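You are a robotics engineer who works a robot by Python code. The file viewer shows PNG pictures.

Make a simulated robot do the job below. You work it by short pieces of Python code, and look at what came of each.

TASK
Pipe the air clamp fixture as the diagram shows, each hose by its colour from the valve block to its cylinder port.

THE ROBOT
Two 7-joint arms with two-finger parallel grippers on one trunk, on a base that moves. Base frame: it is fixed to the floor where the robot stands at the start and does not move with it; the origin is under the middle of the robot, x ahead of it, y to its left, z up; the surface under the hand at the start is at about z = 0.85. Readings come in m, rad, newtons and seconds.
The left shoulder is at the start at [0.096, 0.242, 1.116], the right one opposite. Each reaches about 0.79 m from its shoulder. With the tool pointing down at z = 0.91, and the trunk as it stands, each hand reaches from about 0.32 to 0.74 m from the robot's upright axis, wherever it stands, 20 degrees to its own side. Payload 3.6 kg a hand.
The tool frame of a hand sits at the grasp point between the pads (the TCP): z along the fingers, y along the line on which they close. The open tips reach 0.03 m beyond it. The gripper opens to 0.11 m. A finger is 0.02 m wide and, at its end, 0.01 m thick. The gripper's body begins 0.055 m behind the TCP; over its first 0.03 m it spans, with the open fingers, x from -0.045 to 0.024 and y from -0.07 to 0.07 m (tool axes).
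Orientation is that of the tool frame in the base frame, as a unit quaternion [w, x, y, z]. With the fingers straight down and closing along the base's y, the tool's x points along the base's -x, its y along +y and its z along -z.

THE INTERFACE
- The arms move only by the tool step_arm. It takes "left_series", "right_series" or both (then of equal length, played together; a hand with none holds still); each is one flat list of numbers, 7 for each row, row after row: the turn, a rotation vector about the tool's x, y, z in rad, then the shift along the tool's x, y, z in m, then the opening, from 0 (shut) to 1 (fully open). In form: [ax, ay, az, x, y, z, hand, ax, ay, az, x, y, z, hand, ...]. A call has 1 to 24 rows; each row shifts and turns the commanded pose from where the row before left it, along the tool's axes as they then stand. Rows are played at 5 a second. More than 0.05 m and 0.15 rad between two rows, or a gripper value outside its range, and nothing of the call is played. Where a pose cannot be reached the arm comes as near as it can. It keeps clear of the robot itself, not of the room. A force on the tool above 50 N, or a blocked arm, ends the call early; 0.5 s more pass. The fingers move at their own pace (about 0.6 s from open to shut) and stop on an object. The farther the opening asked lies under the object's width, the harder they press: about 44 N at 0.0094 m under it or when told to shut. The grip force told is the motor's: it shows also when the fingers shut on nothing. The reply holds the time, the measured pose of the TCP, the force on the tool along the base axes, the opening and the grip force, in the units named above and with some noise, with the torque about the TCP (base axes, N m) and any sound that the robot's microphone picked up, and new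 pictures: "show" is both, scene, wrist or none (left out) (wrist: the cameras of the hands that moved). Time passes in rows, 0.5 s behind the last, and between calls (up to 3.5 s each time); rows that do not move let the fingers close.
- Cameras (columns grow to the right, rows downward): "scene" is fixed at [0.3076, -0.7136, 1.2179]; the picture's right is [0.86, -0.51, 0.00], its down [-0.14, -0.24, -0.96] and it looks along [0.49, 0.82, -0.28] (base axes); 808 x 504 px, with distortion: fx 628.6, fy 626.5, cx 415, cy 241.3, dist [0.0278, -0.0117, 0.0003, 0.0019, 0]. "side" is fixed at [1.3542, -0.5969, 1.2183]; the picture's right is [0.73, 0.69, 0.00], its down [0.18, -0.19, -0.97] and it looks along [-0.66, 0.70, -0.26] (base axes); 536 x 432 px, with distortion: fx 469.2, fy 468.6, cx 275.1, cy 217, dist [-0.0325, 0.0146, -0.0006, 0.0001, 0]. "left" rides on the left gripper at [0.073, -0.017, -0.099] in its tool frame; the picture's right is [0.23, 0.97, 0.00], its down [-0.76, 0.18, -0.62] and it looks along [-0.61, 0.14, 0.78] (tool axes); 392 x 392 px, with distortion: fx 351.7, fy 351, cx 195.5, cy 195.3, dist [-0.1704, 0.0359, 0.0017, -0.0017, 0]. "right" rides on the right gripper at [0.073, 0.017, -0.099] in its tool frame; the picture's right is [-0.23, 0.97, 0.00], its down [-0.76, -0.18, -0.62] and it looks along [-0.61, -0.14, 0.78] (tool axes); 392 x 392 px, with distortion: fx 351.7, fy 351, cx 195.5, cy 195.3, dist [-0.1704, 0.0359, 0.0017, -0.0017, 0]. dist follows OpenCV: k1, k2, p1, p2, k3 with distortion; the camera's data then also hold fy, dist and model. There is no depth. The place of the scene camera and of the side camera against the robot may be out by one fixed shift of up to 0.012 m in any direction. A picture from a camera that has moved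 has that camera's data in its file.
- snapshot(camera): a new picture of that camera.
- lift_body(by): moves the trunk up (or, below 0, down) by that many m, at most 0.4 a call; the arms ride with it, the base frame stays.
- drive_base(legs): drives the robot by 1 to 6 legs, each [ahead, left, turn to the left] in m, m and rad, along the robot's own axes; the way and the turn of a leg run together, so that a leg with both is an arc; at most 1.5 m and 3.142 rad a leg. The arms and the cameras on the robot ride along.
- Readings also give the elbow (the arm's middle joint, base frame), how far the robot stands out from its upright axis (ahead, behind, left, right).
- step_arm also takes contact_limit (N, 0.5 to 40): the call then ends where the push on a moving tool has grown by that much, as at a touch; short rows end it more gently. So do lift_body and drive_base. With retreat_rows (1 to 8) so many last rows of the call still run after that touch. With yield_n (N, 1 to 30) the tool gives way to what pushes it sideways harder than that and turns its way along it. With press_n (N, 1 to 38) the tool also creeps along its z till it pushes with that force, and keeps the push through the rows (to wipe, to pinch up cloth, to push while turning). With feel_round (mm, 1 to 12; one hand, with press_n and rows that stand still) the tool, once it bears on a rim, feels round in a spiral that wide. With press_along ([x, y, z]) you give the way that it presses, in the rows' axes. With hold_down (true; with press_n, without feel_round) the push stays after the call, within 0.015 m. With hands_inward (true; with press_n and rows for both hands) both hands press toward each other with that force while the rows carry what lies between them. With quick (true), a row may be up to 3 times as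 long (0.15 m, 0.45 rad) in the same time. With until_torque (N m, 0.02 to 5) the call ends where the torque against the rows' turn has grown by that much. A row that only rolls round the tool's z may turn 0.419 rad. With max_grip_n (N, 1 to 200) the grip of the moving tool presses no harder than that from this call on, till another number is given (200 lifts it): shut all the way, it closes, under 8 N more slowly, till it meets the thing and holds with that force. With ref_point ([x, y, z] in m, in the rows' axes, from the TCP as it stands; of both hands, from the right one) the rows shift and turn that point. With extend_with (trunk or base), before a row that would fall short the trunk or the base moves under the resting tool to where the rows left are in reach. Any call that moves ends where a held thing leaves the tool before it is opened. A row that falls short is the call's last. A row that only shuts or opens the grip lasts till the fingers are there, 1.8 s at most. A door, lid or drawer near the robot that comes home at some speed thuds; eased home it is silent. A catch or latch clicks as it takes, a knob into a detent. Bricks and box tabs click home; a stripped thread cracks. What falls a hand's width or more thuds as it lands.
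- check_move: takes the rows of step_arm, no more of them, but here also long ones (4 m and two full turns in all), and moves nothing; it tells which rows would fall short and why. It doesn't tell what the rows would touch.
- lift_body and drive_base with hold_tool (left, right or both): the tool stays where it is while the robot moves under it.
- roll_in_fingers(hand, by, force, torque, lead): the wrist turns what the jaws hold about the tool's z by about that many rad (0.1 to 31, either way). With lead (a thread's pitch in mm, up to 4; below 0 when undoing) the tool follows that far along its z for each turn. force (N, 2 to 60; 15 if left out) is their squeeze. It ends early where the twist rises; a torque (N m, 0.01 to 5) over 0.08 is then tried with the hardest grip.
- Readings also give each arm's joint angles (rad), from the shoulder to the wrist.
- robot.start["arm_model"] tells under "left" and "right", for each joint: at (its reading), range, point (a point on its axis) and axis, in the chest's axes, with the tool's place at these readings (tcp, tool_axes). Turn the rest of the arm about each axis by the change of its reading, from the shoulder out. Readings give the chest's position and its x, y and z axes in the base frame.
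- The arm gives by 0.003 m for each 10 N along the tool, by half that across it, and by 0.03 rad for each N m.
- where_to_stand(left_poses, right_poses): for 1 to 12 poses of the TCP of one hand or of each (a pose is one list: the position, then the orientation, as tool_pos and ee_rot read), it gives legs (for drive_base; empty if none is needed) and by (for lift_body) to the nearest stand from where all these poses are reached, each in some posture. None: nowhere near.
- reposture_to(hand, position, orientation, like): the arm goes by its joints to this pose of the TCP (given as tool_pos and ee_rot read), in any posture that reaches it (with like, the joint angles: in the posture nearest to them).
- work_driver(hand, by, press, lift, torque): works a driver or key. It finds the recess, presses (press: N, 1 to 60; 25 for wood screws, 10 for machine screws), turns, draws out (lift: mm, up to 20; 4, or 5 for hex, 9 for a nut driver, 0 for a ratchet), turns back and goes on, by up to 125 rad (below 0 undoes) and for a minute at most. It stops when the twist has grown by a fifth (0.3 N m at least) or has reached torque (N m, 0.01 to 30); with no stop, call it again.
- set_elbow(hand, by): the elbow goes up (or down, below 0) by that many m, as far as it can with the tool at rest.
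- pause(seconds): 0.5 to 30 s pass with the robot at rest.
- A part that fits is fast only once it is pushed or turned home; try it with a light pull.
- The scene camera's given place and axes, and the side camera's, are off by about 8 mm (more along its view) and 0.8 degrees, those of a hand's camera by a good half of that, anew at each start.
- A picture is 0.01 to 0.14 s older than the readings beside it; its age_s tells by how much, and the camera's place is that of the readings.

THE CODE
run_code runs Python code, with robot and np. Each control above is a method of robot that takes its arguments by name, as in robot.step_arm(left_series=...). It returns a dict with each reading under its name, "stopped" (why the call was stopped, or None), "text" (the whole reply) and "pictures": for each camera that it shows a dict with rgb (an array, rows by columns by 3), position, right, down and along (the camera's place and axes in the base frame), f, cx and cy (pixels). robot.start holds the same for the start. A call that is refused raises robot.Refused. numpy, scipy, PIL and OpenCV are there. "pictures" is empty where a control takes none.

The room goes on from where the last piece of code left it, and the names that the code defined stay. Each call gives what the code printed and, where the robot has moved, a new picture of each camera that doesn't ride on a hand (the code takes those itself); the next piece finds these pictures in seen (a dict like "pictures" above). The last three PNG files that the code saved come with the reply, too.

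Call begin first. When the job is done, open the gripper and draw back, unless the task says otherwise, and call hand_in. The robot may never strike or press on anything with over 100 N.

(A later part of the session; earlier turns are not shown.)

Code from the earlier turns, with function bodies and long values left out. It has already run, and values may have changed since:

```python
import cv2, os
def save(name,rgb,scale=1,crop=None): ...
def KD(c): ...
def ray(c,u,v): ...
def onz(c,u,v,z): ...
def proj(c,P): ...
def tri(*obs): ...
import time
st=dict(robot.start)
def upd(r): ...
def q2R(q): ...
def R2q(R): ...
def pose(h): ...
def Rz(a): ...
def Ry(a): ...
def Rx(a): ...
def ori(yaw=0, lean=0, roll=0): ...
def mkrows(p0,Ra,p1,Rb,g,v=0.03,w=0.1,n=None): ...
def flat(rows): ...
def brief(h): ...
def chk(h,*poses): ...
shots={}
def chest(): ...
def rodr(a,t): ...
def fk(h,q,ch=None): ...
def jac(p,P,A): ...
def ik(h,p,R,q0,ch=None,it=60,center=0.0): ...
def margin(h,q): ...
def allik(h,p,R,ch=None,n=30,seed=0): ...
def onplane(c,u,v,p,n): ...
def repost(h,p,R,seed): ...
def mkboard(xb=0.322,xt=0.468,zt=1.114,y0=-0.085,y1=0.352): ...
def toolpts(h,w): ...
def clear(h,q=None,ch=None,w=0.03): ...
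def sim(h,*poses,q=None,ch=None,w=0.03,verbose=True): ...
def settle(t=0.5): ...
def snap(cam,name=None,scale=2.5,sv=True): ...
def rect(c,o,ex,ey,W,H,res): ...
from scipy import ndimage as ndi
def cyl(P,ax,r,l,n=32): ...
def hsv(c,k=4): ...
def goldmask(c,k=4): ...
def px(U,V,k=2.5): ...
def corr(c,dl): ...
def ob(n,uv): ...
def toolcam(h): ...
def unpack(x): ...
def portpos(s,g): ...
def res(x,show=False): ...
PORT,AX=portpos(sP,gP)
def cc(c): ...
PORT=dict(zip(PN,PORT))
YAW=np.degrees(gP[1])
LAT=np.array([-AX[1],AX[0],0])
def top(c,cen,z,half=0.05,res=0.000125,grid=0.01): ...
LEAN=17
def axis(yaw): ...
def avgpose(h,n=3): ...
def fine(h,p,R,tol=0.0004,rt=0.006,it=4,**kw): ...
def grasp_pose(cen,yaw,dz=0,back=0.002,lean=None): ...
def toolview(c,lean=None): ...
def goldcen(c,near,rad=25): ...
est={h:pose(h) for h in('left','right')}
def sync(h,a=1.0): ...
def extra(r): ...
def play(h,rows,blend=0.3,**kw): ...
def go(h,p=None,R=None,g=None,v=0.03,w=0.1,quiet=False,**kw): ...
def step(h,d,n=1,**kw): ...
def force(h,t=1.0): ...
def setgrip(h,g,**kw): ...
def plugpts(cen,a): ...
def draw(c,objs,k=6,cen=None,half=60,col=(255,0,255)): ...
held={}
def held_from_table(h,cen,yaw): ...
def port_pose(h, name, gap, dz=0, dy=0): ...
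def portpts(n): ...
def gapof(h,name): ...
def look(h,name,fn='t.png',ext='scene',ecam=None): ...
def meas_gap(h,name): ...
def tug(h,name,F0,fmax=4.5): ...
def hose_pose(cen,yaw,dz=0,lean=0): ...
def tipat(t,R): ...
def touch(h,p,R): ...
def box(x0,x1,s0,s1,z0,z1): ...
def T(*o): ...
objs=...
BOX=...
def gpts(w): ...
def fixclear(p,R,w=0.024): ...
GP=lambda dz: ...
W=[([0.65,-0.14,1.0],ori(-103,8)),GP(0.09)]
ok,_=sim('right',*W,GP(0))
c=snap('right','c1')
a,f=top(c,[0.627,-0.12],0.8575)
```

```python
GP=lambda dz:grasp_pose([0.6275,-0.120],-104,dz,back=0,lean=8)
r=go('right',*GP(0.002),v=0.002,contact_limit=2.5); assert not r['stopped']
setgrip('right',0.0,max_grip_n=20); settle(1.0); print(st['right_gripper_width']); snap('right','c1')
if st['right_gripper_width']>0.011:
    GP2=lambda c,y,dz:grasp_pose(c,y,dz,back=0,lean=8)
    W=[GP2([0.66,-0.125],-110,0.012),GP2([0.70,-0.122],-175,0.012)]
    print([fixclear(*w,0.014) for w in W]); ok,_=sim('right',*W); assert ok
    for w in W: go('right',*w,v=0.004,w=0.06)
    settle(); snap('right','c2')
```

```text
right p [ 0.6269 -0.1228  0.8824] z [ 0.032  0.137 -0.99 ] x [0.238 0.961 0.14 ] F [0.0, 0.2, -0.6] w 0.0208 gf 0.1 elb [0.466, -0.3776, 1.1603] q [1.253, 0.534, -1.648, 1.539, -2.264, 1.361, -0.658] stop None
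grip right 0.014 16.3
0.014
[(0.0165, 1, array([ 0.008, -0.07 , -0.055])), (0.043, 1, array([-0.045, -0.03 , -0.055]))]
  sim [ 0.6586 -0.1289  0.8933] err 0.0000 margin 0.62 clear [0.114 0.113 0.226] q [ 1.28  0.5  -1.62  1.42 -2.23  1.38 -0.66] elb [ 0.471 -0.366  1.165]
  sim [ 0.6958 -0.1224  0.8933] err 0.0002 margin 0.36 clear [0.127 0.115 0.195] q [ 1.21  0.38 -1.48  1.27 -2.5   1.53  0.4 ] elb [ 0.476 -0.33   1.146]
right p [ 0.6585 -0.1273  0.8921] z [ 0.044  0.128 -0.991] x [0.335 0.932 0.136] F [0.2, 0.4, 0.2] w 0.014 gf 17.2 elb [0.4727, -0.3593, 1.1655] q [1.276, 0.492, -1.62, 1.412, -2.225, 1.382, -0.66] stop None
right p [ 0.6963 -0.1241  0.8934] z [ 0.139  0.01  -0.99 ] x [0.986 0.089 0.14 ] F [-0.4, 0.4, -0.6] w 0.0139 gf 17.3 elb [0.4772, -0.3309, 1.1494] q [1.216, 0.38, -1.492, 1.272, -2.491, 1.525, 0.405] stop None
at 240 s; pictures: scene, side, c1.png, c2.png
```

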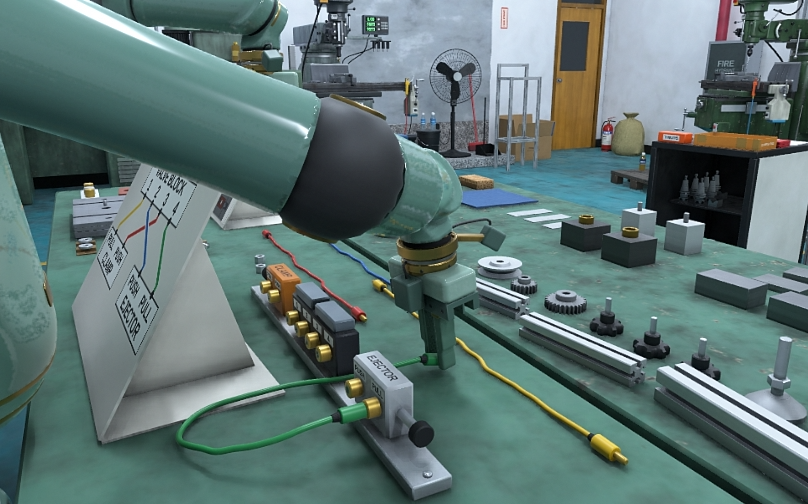

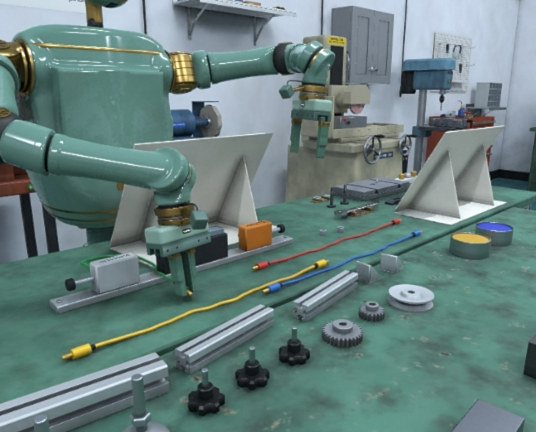

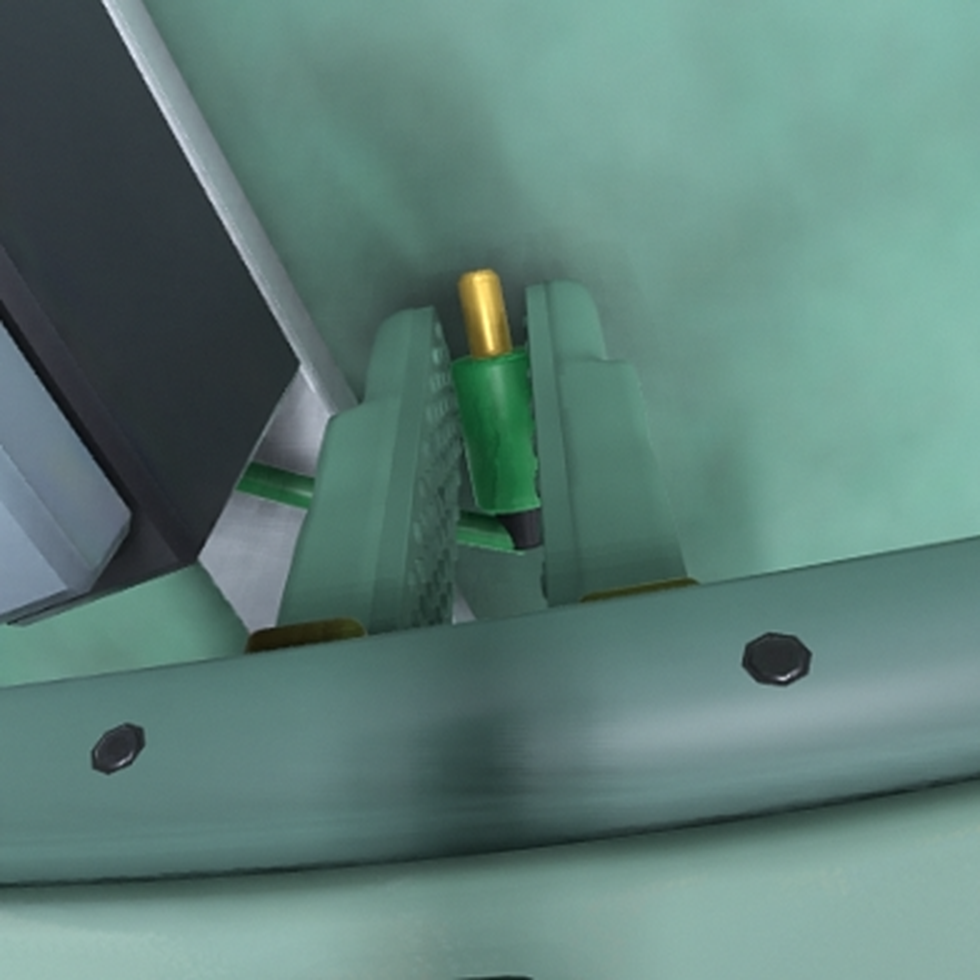

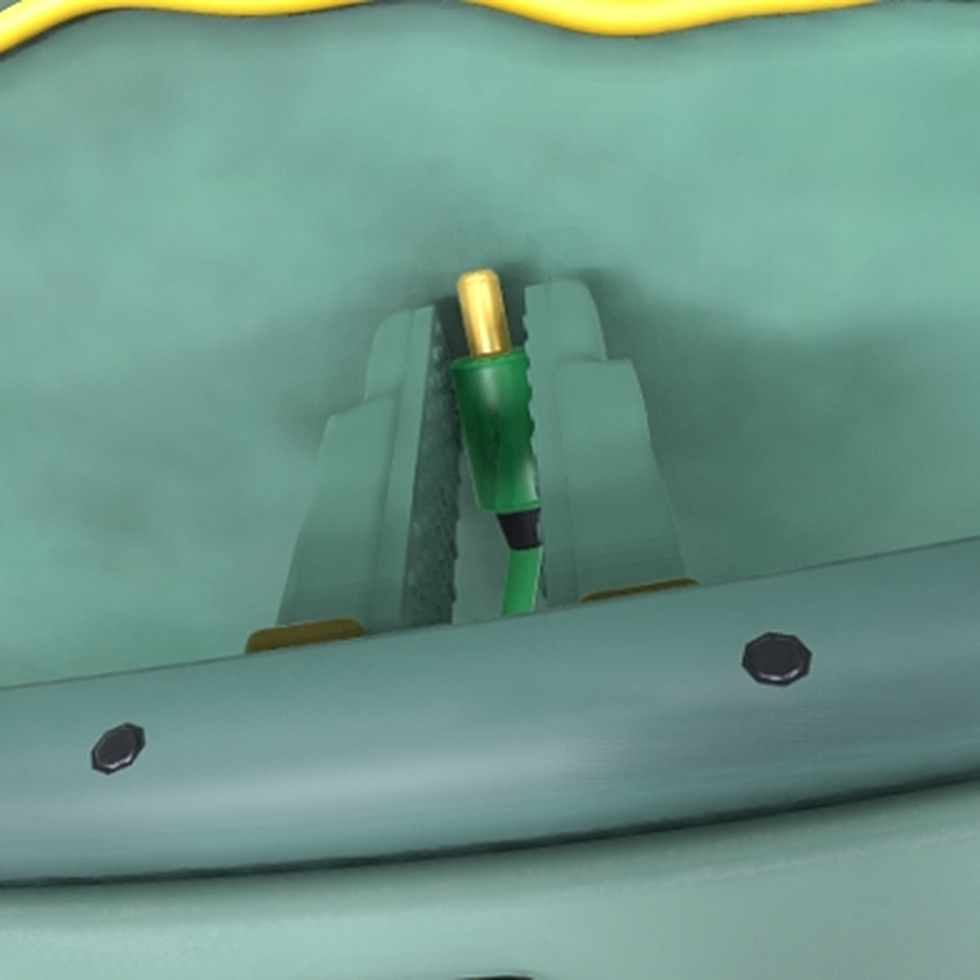

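```python
for c_,y_ in(([0.67,-0.137],-25),([0.68,-0.14],-25)):
    sim('right',([0.66,-0.14,0.98],ori(-100,10)),grasp_pose(c_,y_,0.05),grasp_pose(c_,y_))
W=[GP2([0.682,-0.143],-205,0.008)]; ok,_=sim('right',*W); assert ok
go('right',*W[0],v=0.004,w=0.05)
r=step('right',[0,0,-0.012],20,contact_limit=2.5); print(pose('right')[0]); step('right',[0,0,0.001])
setgrip('right',0.22,max_grip_n=200); settle(1.0); snap('right','c1')
step('right',[0,0,0.07],8)
go('right',[0.66,-0.14,0.98],ori(-100,10),v=0.02); settle(); snap('right','c2')
go('right',*grasp_pose([0.67,-0.137],-25,0.05),v=0.02); settle(); snap('right','c3')
```

```text
sim [ 0.66 -0.14  0.98] err 0.0000 margin 0.39 clear [0.121 0.118 0.202] q [ 1.44  0.59 -1.6   1.56 -2.11  1.5  -0.87] elb [ 0.472 -0.393  1.214]
  sim [ 0.6761 -0.1399  0.9318] err 0.0000 margin 0.44 clear [0.125 0.152 0.199] q [ 1.46  0.33 -1.78  1.02 -1.81  1.64 -2.56] elb [ 0.5   -0.318  1.207]
  sim [ 0.6761 -0.1399  0.8818] err 0.0000 margin 0.38 clear [0.152 0.144 0.173] q [ 1.36  0.27 -1.78  0.87 -1.81  1.58 -2.62] elb [ 0.497 -0.298  1.177]
  sim [ 0.66 -0.14  0.98] err 0.0000 margin 0.39 clear [0.121 0.118 0.202] q [ 1.44  0.59 -1.6   1.56 -2.11  1.5  -0.87] elb [ 0.472 -0.393  1.214]
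  sim [ 0.6861 -0.1429  0.9318] err 0.0000 margin 0.38 clear [0.126 0.153 0.192] q [ 1.45  0.3  -1.78  0.94 -1.8   1.66 -2.62] elb [ 0.502 -0.309  1.206]
  sim [ 0.6861 -0.1429  0.8818] err 0.0000 margin 0.32 clear [0.162 0.141 0.163] q [ 1.35  0.23 -1.78  0.77 -1.8   1.6  -2.68] elb [ 0.498 -0.286  1.176]
  sim [ 0.6782 -0.1412  0.8893] err 0.0002 margin 0.24 clear [0.124 0.11  0.198] q [ 1.16  0.42 -1.44  1.36 -2.63  1.65  0.91] elb [ 0.467 -0.343  1.137]
right p [ 0.6787 -0.1404  0.8896] z [ 0.13  -0.058 -0.99 ] x [ 0.896 -0.42   0.142] F [0.1, -0.6, 0.3] w 0.0139 gf 16.6 elb [0.4703, -0.345, 1.148] q [1.208, 0.426, -1.515, 1.36, -2.564, 1.599, 0.958] stop None
STOPPED stopped in row 14 (right hand): the force on the tool changed by as much as was asked; the commanded pose now lies on the row's line, as far along as the tool got
[ 0.6797 -0.1407  0.8816]
grip right 0.0237 0.2
right p [ 0.6578 -0.1408  0.9796] z [ 0.03   0.17  -0.985] x [0.18  0.968 0.172] F [0.1, 0.6, 0.6] w 0.0237 gf 0.2 elb [0.4754, -0.392, 1.2252] q [1.485, 0.595, -1.665, 1.569, -2.056, 1.454, -0.834] stop None
right p [ 0.6757 -0.14    0.9329] z [-0.268  0.126 -0.955] x [-0.865  0.405  0.296] F [-0.8, -0.1, -0.1] w 0.0237 gf 0.0 elb [0.5029, -0.3183, 1.2156] q [1.478, 0.335, -1.829, 1.025, -1.752, 1.614, -2.557] stop None
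at 259 s; pictures: scene, side, c1.png, c2.png, c3.png
```

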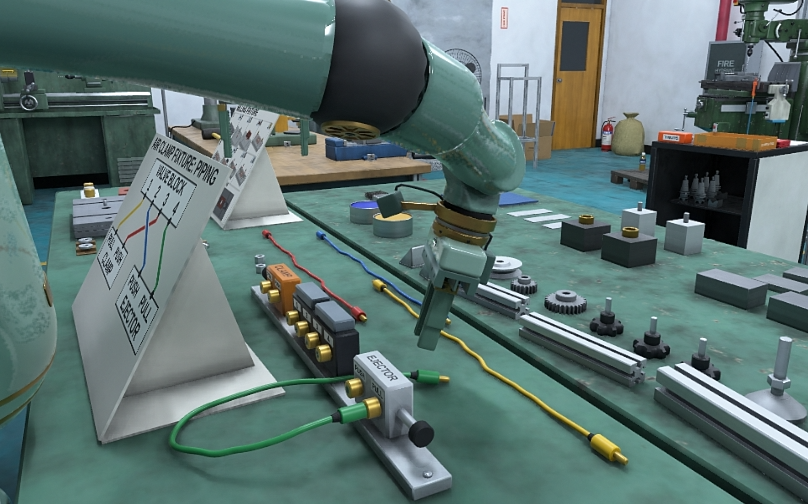

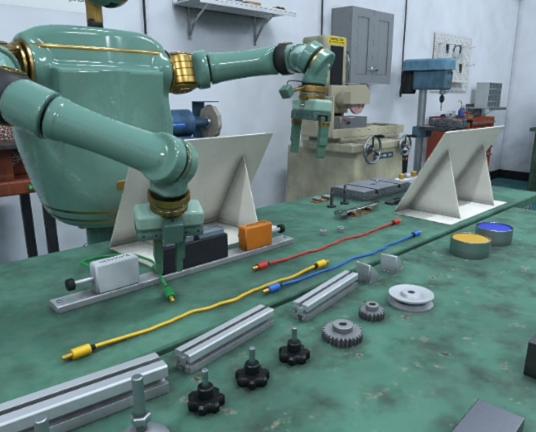

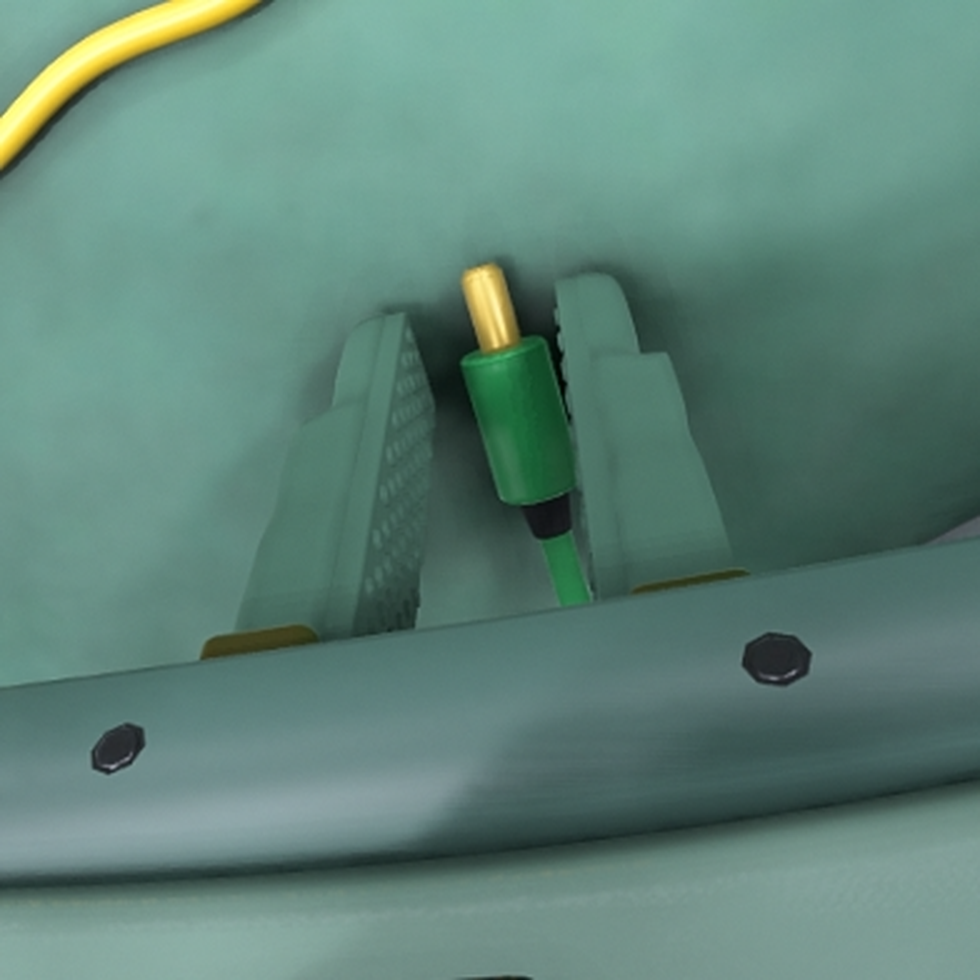

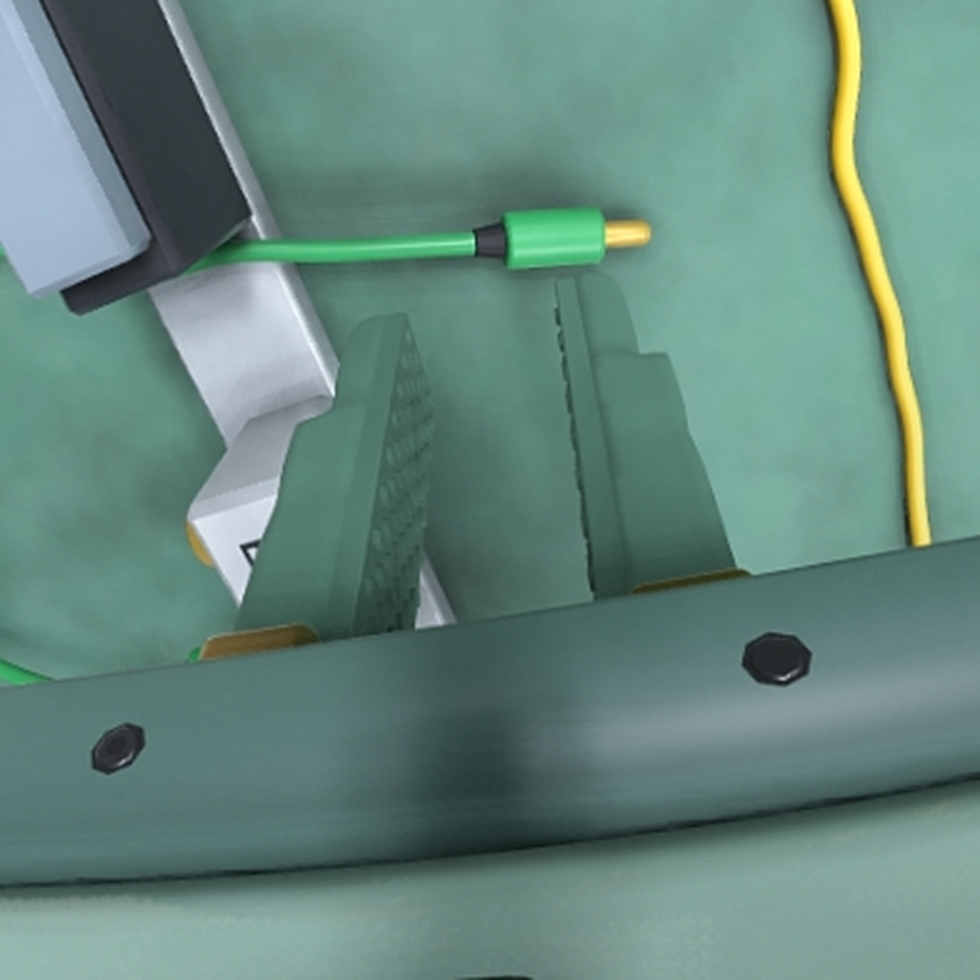

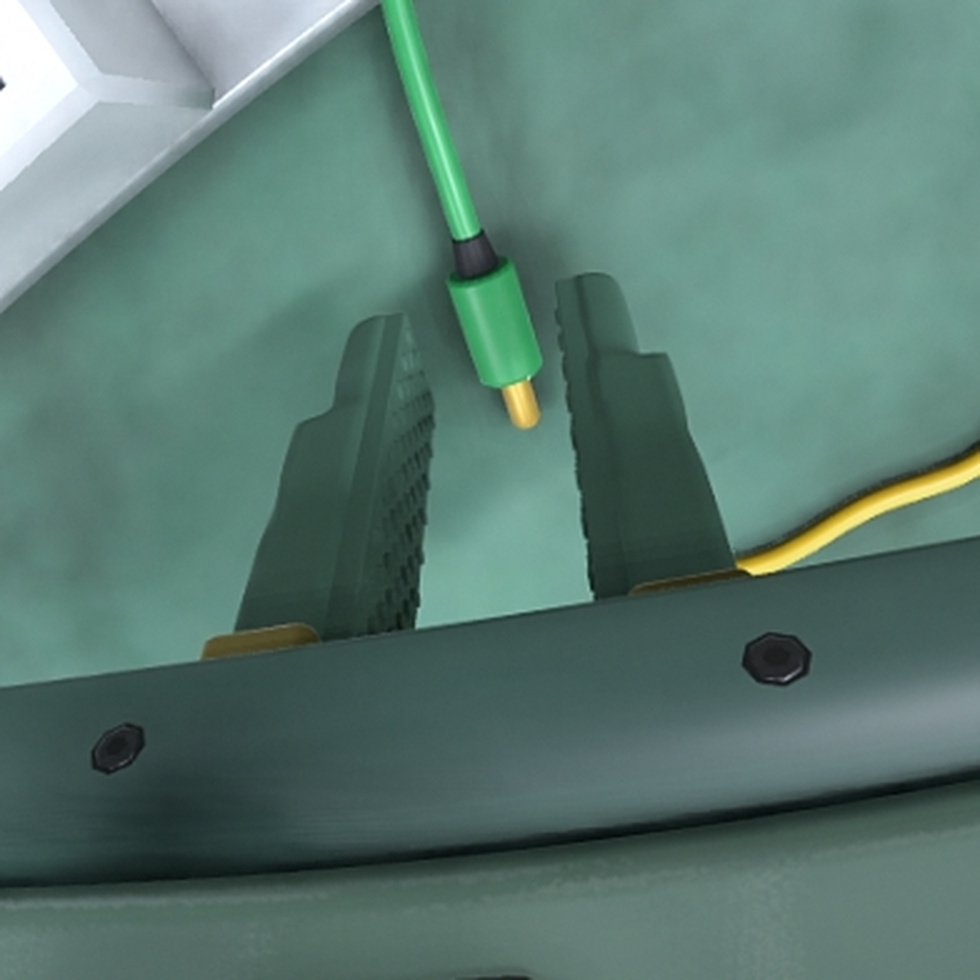

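```python
from scipy.optimize import minimize
def pax(yaw,pitch): return np.array([np.cos(np.radians(yaw))*np.cos(np.radians(pitch)),np.sin(np.radians(yaw))*np.cos(np.radians(pitch)),np.sin(np.radians(pitch))])
def rim(P,a,r,n=24): return cyl(P,a,r,0,n)[:n]
def plug3(cen,a):
    sl=np.vstack([rim(cen-0.013*a,a,0.0068),rim(cen-0.0123*a,a,0.0075),rim(cen+0.0123*a,a,0.0075),rim(cen+0.013*a,a,0.0068)])
    tp=np.vstack([rim(cen+0.013*a,a,0.0035),rim(cen+0.0258*a,a,0.0035),rim(cen+0.027*a,a,0.0023)])
    bt=np.vstack([rim(cen-0.013*a,a,0.005),rim(cen-0.021*a,a,0.0036)])
    return [sl,tp,bt]
def outline(uv,n):
    h=cv2.convexHull(uv.astype(np.float32))[:,0].astype(float); h=np.vstack([h,h[:1]]); s=np.r_[0,np.cumsum(np.linalg.norm(np.diff(h,axis=0),axis=1))]
    f=lambda t:np.stack([np.interp(t%s[-1],s,h[:,0]),np.interp(t%s[-1],s,h[:,1])],1)
    t=np.linspace(0,s[-1],n,endpoint=False); p=f(t); d=f(t+.7)-f(t-.7); d/=np.linalg.norm(d,axis=1)[:,None]+1e-9
    return p,np.stack([d[:,1],-d[:,0]],1),s[-1]/n,h
def labimg(c,sig):
    L=cv2.cvtColor(np.ascontiguousarray(c['rgb']).astype(np.float32)/255,cv2.COLOR_RGB2Lab); L[...,0]*=0.7
    return cv2.GaussianBlur(L,(0,0),sig)
def samp(L,p): return np.stack([ndi.map_coordinates(L[...,k],[p[:,1],p[:,0]],order=1,mode='nearest') for k in range(3)],1)
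def edge_score(c,L,objs,off,dl):
    O=[outline(proj(c,o)+off,n) for o,n in zip(objs,(90,44,30))]; sc=0
    for k,(p,nn,ds,h) in enumerate(O):
        if k>0:
            hs=O[0][3].astype(np.float32); keep=np.array([cv2.pointPolygonTest(hs,(float(a),float(b)),True) for a,b in p]); wt=np.clip(-keep/2,0,1)
        else: wt=1
        sc+=(np.linalg.norm(samp(L,p+dl*nn)-samp(L,p-dl*nn),axis=1)**0.8*wt).sum()
    return sc
def fitplug(cs,cen,yaw,pitch=0,flat_=False,show=True,fn='fit.png'):
    cs=[cc(c) for c in cs]; n=len(cs); x=np.r_[np.zeros(5),np.zeros(2*n)]; cen=np.array([cen[0],cen[1],cen[2] if len(cen)>2 else 0.8575])
    def par(x): return cen+x[:3]*np.array([1,1,0 if flat_ else 1])*0.001,yaw+2*x[3],pitch+(0 if flat_ else 3*x[4])
    for sig,dl in((2.5,2.5),(1.3,1.5),(0.6,1.0)):
        Ls=[labimg(c,sig) for c in cs]
        def cost(x):
            ce,y,p=par(x); objs=plug3(ce,pax(y,p)); off=x[5:].reshape(-1,2)*(n>1)
            return -sum(edge_score(c,L,objs,o,dl) for c,L,o in zip(cs,Ls,off))+4*(x[5:]**2).sum()+0.01*(x[:5]**2).sum()
        x=minimize(cost,x,method='L-BFGS-B',options=dict(eps=0.08,maxiter=40)).x
    ce,y,p=par(x); print('plug',ce.round(4),'yaw %.1f pitch %.1f'%(y,p),'off',x[5:].round(1))
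    if show: save(fn,np.hstack([draw(dict(c,cx=c['cx']+o[0]*(n>1),cy=c['cy']+o[1]*(n>1)),plug3(ce,pax(y,p)),k=4,half=65) for c,o in zip(cs,x[5:].reshape(-1,2))]))
    return ce,y,p
def guess(c,tip,boot,z=0.8575):
    a=onz(cc(c),*px(*tip),z); b=onz(cc(c),*px(*boot),z); d=a-b; return b+d*(0.021/0.048),np.degrees(np.arctan2(d[1],d[0]))
g0=guess(shots['c2'],(650,232),(474,243)); print(g0)
t=time.time(); Pg=fitplug([shots[k] for k in('c1','c2','c3')],*g0); print(time.time()-t)
```

```text
(array([ 0.6708, -0.1406,  0.8575]), np.float64(-18.273380942442163))
plug [ 0.6701 -0.1413  0.8549] yaw -21.3 pitch -13.1 off [-1.8  2.   1.5 -0.7  0.2  0.1]
6.023128509521484
at 259 s; pictures: fit.png
```

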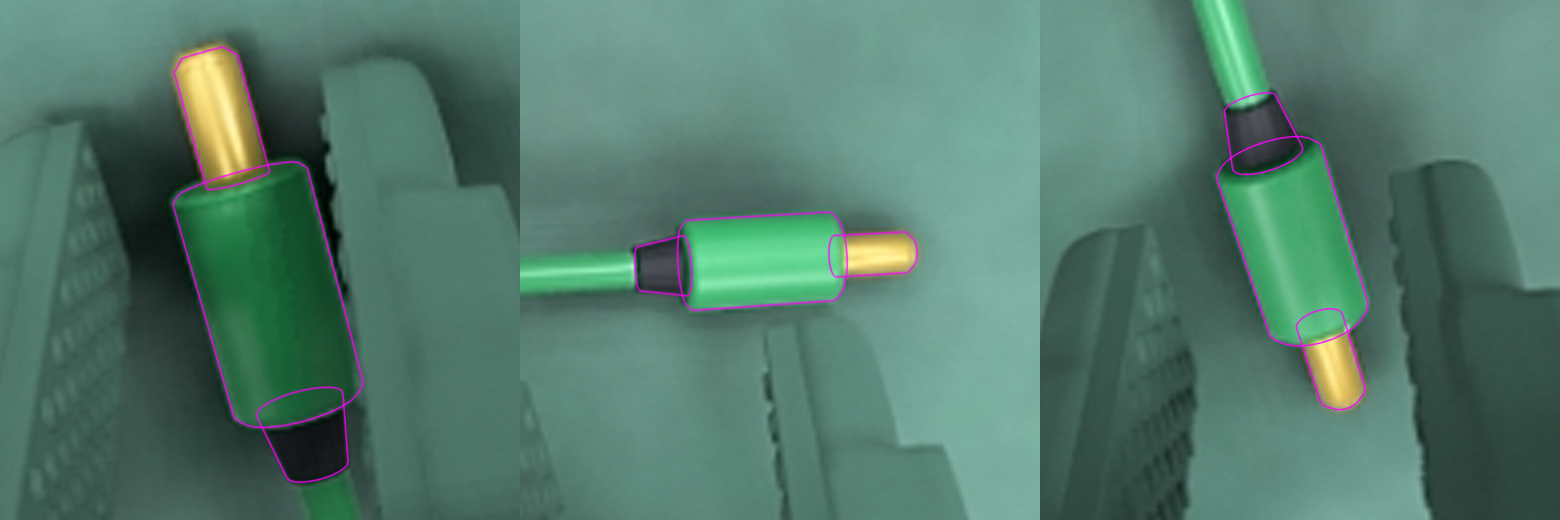

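```python
def restz(p):
    s=abs(np.sin(np.radians(p)));c_=np.cos(np.radians(p)); return 0.85+max(0.0075*c_+0.0123*s,0.0035*c_+0.026*s if p<0 else 0)
def fitplug(cs,cen,yaw,pitch=0,flat_=False,show=True,fn='fit.png'):
    cs=[cc(c) for c in cs]; n=len(cs); x=np.r_[np.zeros(5),np.zeros(2*n)]
    def par(x):
        p=pitch+(0 if flat_ else 3*x[4]); return np.array([cen[0]+x[0]*.001,cen[1]+x[1]*.001,restz(p)]),yaw+2*x[3],p
    for sig,dl in((2.5,2.5),(1.3,1.5),(0.6,1.0)):
        Ls=[labimg(c,sig) for c in cs]
        def cost(x):
            ce,y,p=par(x); objs=plug3(ce,pax(y,p)); off=x[5:].reshape(-1,2)*(n>1)
            return -sum(edge_score(c,L,objs,o,dl) for c,L,o in zip(cs,Ls,off))+4*(x[5:]**2).sum()+0.01*(x[:5]**2).sum()
        so=minimize(cost,x,method='L-BFGS-B',options=dict(eps=0.08,maxiter=40)); x=so.x
    ce,y,p=par(x); print('plug',ce.round(4),'yaw %.1f pitch %.1f'%(y,p),'off',x[5:].round(1),'score %.0f'%-so.fun)
    if show: save(fn,np.hstack([draw(dict(c,cx=c['cx']+o[0]*(n>1),cy=c['cy']+o[1]*(n>1)),plug3(ce,pax(y,p)),k=4 if c['cam'] in('left','right') else 8,half=56 if c['cam'] in('left','right') else 28) for c,o in zip(cs,x[5:].reshape(-1,2))]))
    return ce,y,p
cs=[shots['c2'],shots['c3'],snap('scene'),snap('side')]
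fitplug(cs,*g0,0,True,fn='f0.png'); Pg=fitplug(cs,*g0,-8,fn='f1.png')
```

```text
plug [ 0.6706 -0.1416  0.8575] yaw -19.3 pitch 0.0 off [ 0.7 -1.8  0.3 -2.1  0.4 -0.4 -0.1  0.2] score 4662
plug [ 0.6702 -0.1416  0.8599] yaw -21.3 pitch -11.9 off [ 1.  -2.7  0.8 -3.   1.   1.8  0.   1. ] score 5028
at 259 s; pictures: f0.png, f1.png
```

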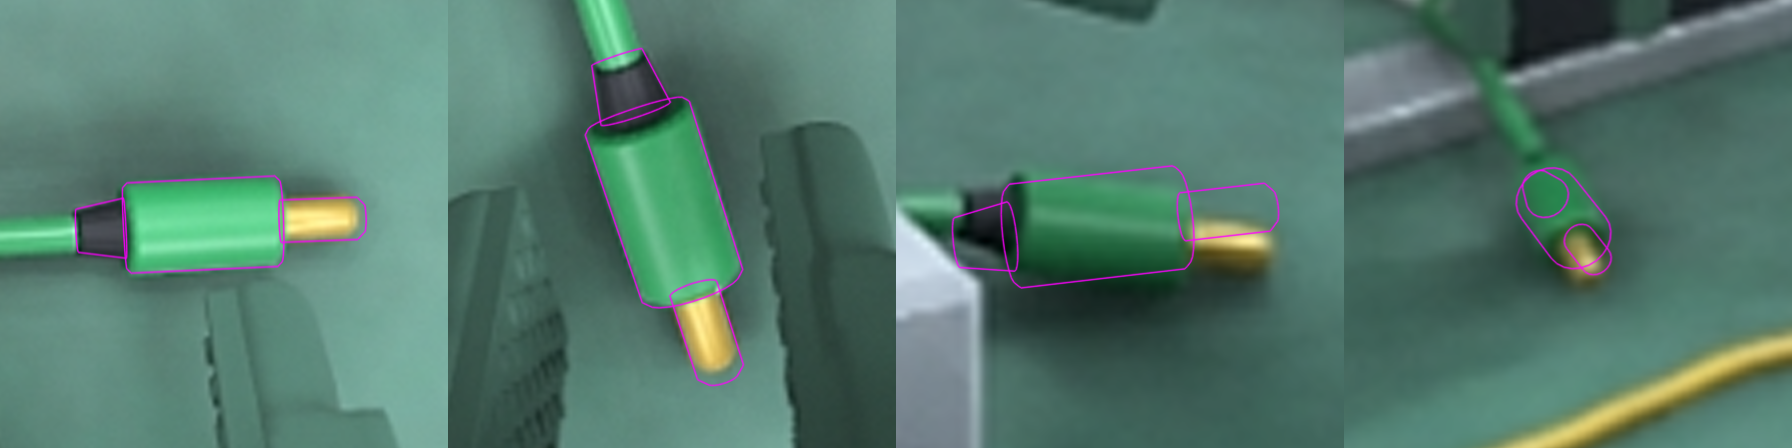

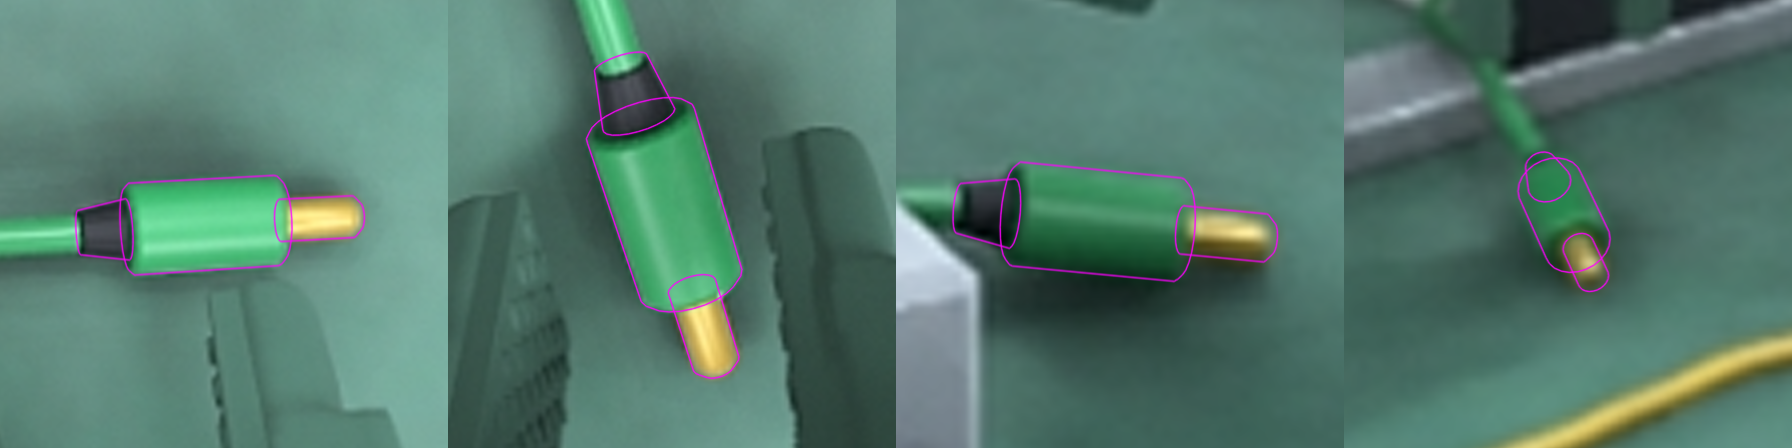

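```python
S=cc(snap('scene'))
for u,v in [(57,320),(50,365),(25,400),(0,421),(40,260)]: print(onplane(S,u,v,[0,-0.08,0],np.array([0,1.,0])))
def drive(legs,**kw):
    r=upd(robot.drive_base(legs=legs,**kw)); print('drive',r['stopped'],r['robot x, y, heading'],r['chest position']); sync('left');sync('right')
    for l in r['text'].split('\n'):
        if any(w in l for w in('bump','heard','short','crawl')): print('MSG',l)
    return r
go('right',[0.66,-0.14,0.97],ori(-21,25))
drive([[-0.005,0,0.2]],hold_tool='both'); brief('left');brief('right')
def grasp3(cen,yaw,pitch=0,dz=0,back=0.002):
    L=LEAN-pitch; R=ori(yaw,L); t=np.array([cen[0],cen[1],0.8502+0.01*np.sin(np.radians(L))+dz])-(back+0.0045*np.sin(np.radians(-pitch)))*axis(yaw)
    return t-0.03*R[:,2],R
sim('right',grasp3(*Pg,0.03),grasp3(*Pg))
```

```text
[ 0.3117 -0.08    0.9933]
[ 0.2996 -0.08    0.9511]
[ 0.2754 -0.08    0.9225]
[ 0.2538 -0.08    0.9081]
[ 0.3075 -0.08    1.0519]
right p [ 0.6607 -0.1372  0.9687] z [-0.397  0.151 -0.905] x [-0.844  0.327  0.424] F [-0.5, -0.4, -0.6] w 0.0237 gf 0.2 elb [0.5051, -0.3184, 1.2292] q [1.536, 0.335, -1.843, 1.014, -1.677, 1.791, -2.728] stop None
drive None [0.1517, -0.0013, 0.192] [0.1788, 0.0052, 1.2736]
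left p [0.6381 0.2951 1.1005] z [-0.033 -0.086 -0.996] x [-0.347 -0.933  0.092] F [1.3, -0.1, 0.0] w 0.1097 gf 0.0 elb [0.3865, 0.4459, 1.3157] q [1.834, 0.595, -1.806, 1.4, 2.367, -1.74, 2.325] stop None
right p [ 0.6599 -0.1424  0.9693] z [-0.391  0.153 -0.908] x [-0.846  0.329  0.419] F [1.0, 0.5, -0.5] w 0.0237 gf 0.1 elb [0.5276, -0.3531, 1.2357] q [1.539, 0.689, -1.824, 1.318, -1.684, 1.696, -2.557] stop None
  sim [ 0.6809 -0.1458  0.9113] err 0.0000 margin 0.21 clear [0.155 0.181 0.182] q [ 1.41  0.54 -1.84  0.96 -1.62  1.73 -2.79] elb [ 0.538 -0.31   1.198]
  sim [ 0.6809 -0.1458  0.8813] err 0.0000 margin 0.16 clear [0.19  0.167 0.167] q [ 1.35  0.49 -1.84  0.85 -1.61  1.7  -2.84] elb [ 0.536 -0.295  1.179]
at 262 s; pictures: scene, side
```

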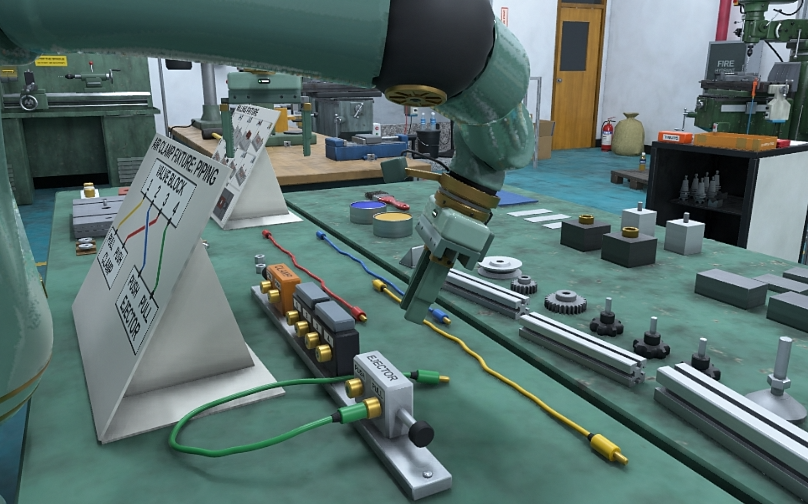

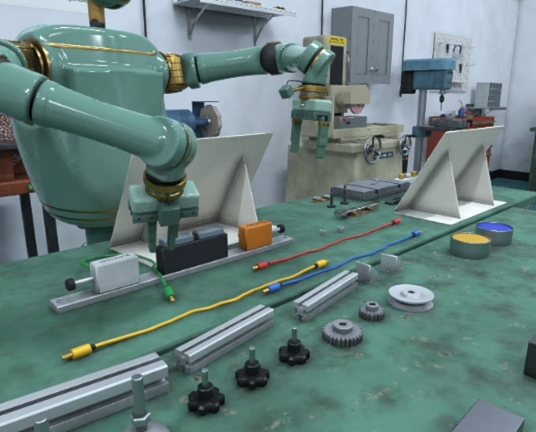

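```python
def held_from(h,ce,yaw,pitch):
    p,R=est[h]; ct=R.T@(ce-p); at=R.T@pax(yaw,pitch); print('lateral off at grip',round(ct[1]*1000,1),round(np.degrees(at[1]),1)); ct[1]=0; at[1]=0; at/=np.linalg.norm(at); held[h]=(ct,at); print(held[h])
go('right',*grasp3(*Pg,0.025),g=0.23,v=0.01); settle(); c=snap('right','c1',sv=False)
Pg=fitplug([c],Pg[0],Pg[1],-12.5,True,fn='f0.png')
touch('right',*grasp3(*Pg)); sync('right',0.5); setgrip('right',0.0,max_grip_n=200); held_from('right',*Pg)
c=snap('right','c2',sv=False); a=draw(toolview(c),plug3(*held['right']))
step('right',[0,0,0.012],4); settle(); p,R=est['right']; ct,at=held['right']
b=draw(cc(snap('scene')),plug3(p+R@ct,R@at),k=12,half=30); save('t.png',np.hstack([a,b]))
```

```text
right p [ 0.6815 -0.1472  0.9051] z [-0.451  0.172 -0.876] x [-0.817  0.315  0.483] F [-0.9, 1.0, -0.8] w 0.0249 gf 0.1 elb [0.5381, -0.305, 1.1939] q [1.401, 0.531, -1.841, 0.939, -1.623, 1.721, -2.805] stop None
plug [ 0.6683 -0.1413  0.86  ] yaw -21.1 pitch -12.5 off [-0. -0.] score 1421
STOPPED stopped in row 9 (right hand): the force on the tool changed by as much as was asked; the commanded pose now lies on the row's line, as far along as the tool got
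touch dz [ 0.8 -0.3  0.9]
grip right 0.0133 44.3
lateral off at grip -1.0 0.1
(array([0.001 , 0.    , 0.0257]), array([-0.9558,  0.    , -0.294 ]))
at 271 s; pictures: scene, side, f0.png, t.png
```

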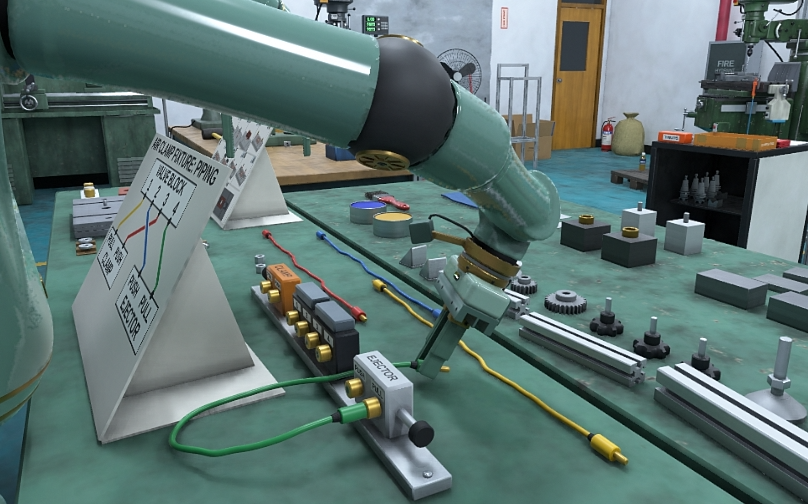

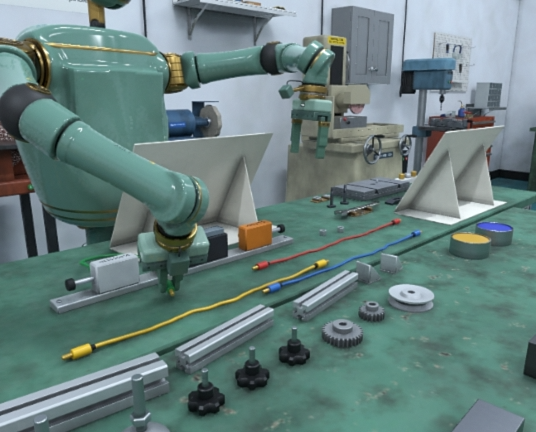

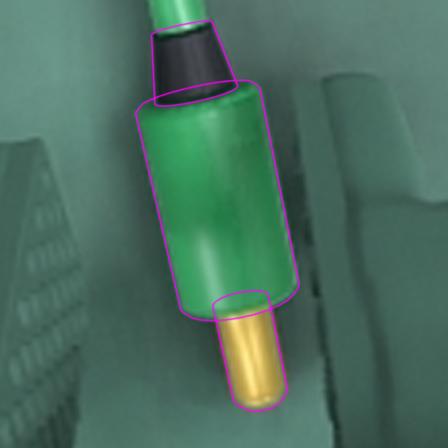

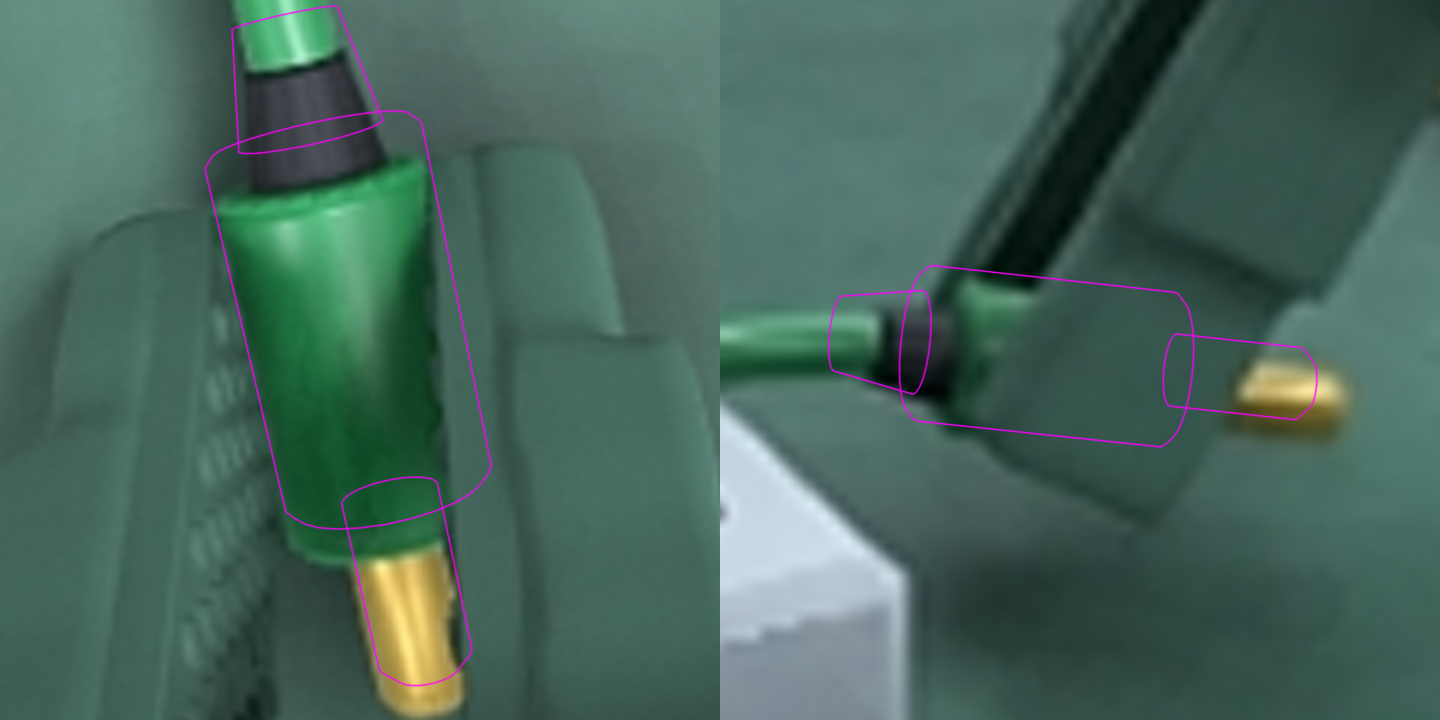

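```python
def fit_held(h,c=None,show=True):
    c=c or snap(h); tv=toolview(c); ct,at=held[h]; L=labimg(c,0.7)
    ss=np.arange(-0.006,0.0061,0.0002); sc=[edge_score(tv,L,plug3(ct+s*at,at),np.zeros(2),1.0) for s in ss]; s=ss[np.argmax(sc)]
    held[h]=(ct+s*at,at); print('held shift mm',round(s*1000,1),held[h]); return draw(tv,plug3(*held[h]))
def extview(h,cam='scene',k=12,half=30):
    p,R=est[h]; ct,at=held[h]; fo=[np.array([[x,s*y,z] for x in(-.01,.01) for y in(.0067,.0165) for z in(0.008,0.03)])@R.T+p for s in(-1,1)]
    return draw(cc(snap(cam)),plug3(p+R@ct,R@at)+fo,k=k,half=half)
a=fit_held('right')
go('right',[0.67,-0.14,0.95],ori(-21,17),v=0.008); settle()
save('t.png',np.hstack([a,extview('right')]))
W=[([0.64,-0.13,0.99],ori(YAW,17)),port_pose('right','4',0.02,0.075,-0.035),port_pose('right','4',0.028,0.03,-0.015),port_pose('right','4',0.02),port_pose('right','4',0.0)]
sim('right',*W); print([fixclear(*w,.014)[0] for w in W])
```

```text
held shift mm 3.2 (array([-0.002 ,  0.    ,  0.0247]), array([-0.9558,  0.    , -0.294 ]))
right p [ 0.6691 -0.143   0.9509] z [-0.279  0.108 -0.954] x [-0.89   0.343  0.3  ] F [-1.3, -0.8, 0.6] w 0.0133 gf 43.9 elb [0.5288, -0.3508, 1.2344] q [1.525, 0.691, -1.834, 1.368, -1.77, 1.58, -2.438] stop None
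  sim [ 0.64 -0.13  0.99] err 0.0000 margin 0.38 clear [0.101 0.167 0.22 ] q [ 1.64  0.69 -1.88  1.54 -1.81  1.68 -2.62] elb [ 0.531 -0.354  1.261]
  sim [ 0.5302 -0.1134  0.9904] err 0.0000 margin 0.45 clear [0.005 0.073 0.23 ] q [ 1.61  0.81 -1.86  2.   -1.9   1.59 -2.22] elb [ 0.515 -0.385  1.255]
  sim [ 0.5234 -0.0929  0.9454] err 0.0000 margin 0.53 clear [0.003 0.046 0.221] q [ 1.51  0.72 -1.88  1.94 -1.95  1.51 -2.15] elb [ 0.524 -0.362  1.227]
  sim [ 0.5323 -0.0784  0.9154] err 0.0000 margin 0.63 clear [0.009 0.048 0.206] q [ 1.45  0.65 -1.88  1.83 -1.96  1.46 -2.16] elb [ 0.529 -0.342  1.209]
  sim [ 0.5522 -0.0796  0.9154] err 0.0000 margin 0.68 clear [0.037 0.068 0.204] q [ 1.46  0.63 -1.88  1.75 -1.93  1.47 -2.23] elb [ 0.531 -0.338  1.211]
[0.0409, 0.0501, 0.0416, 0.0217, 0.0062]
at 274 s; pictures: scene, side, t.png
```

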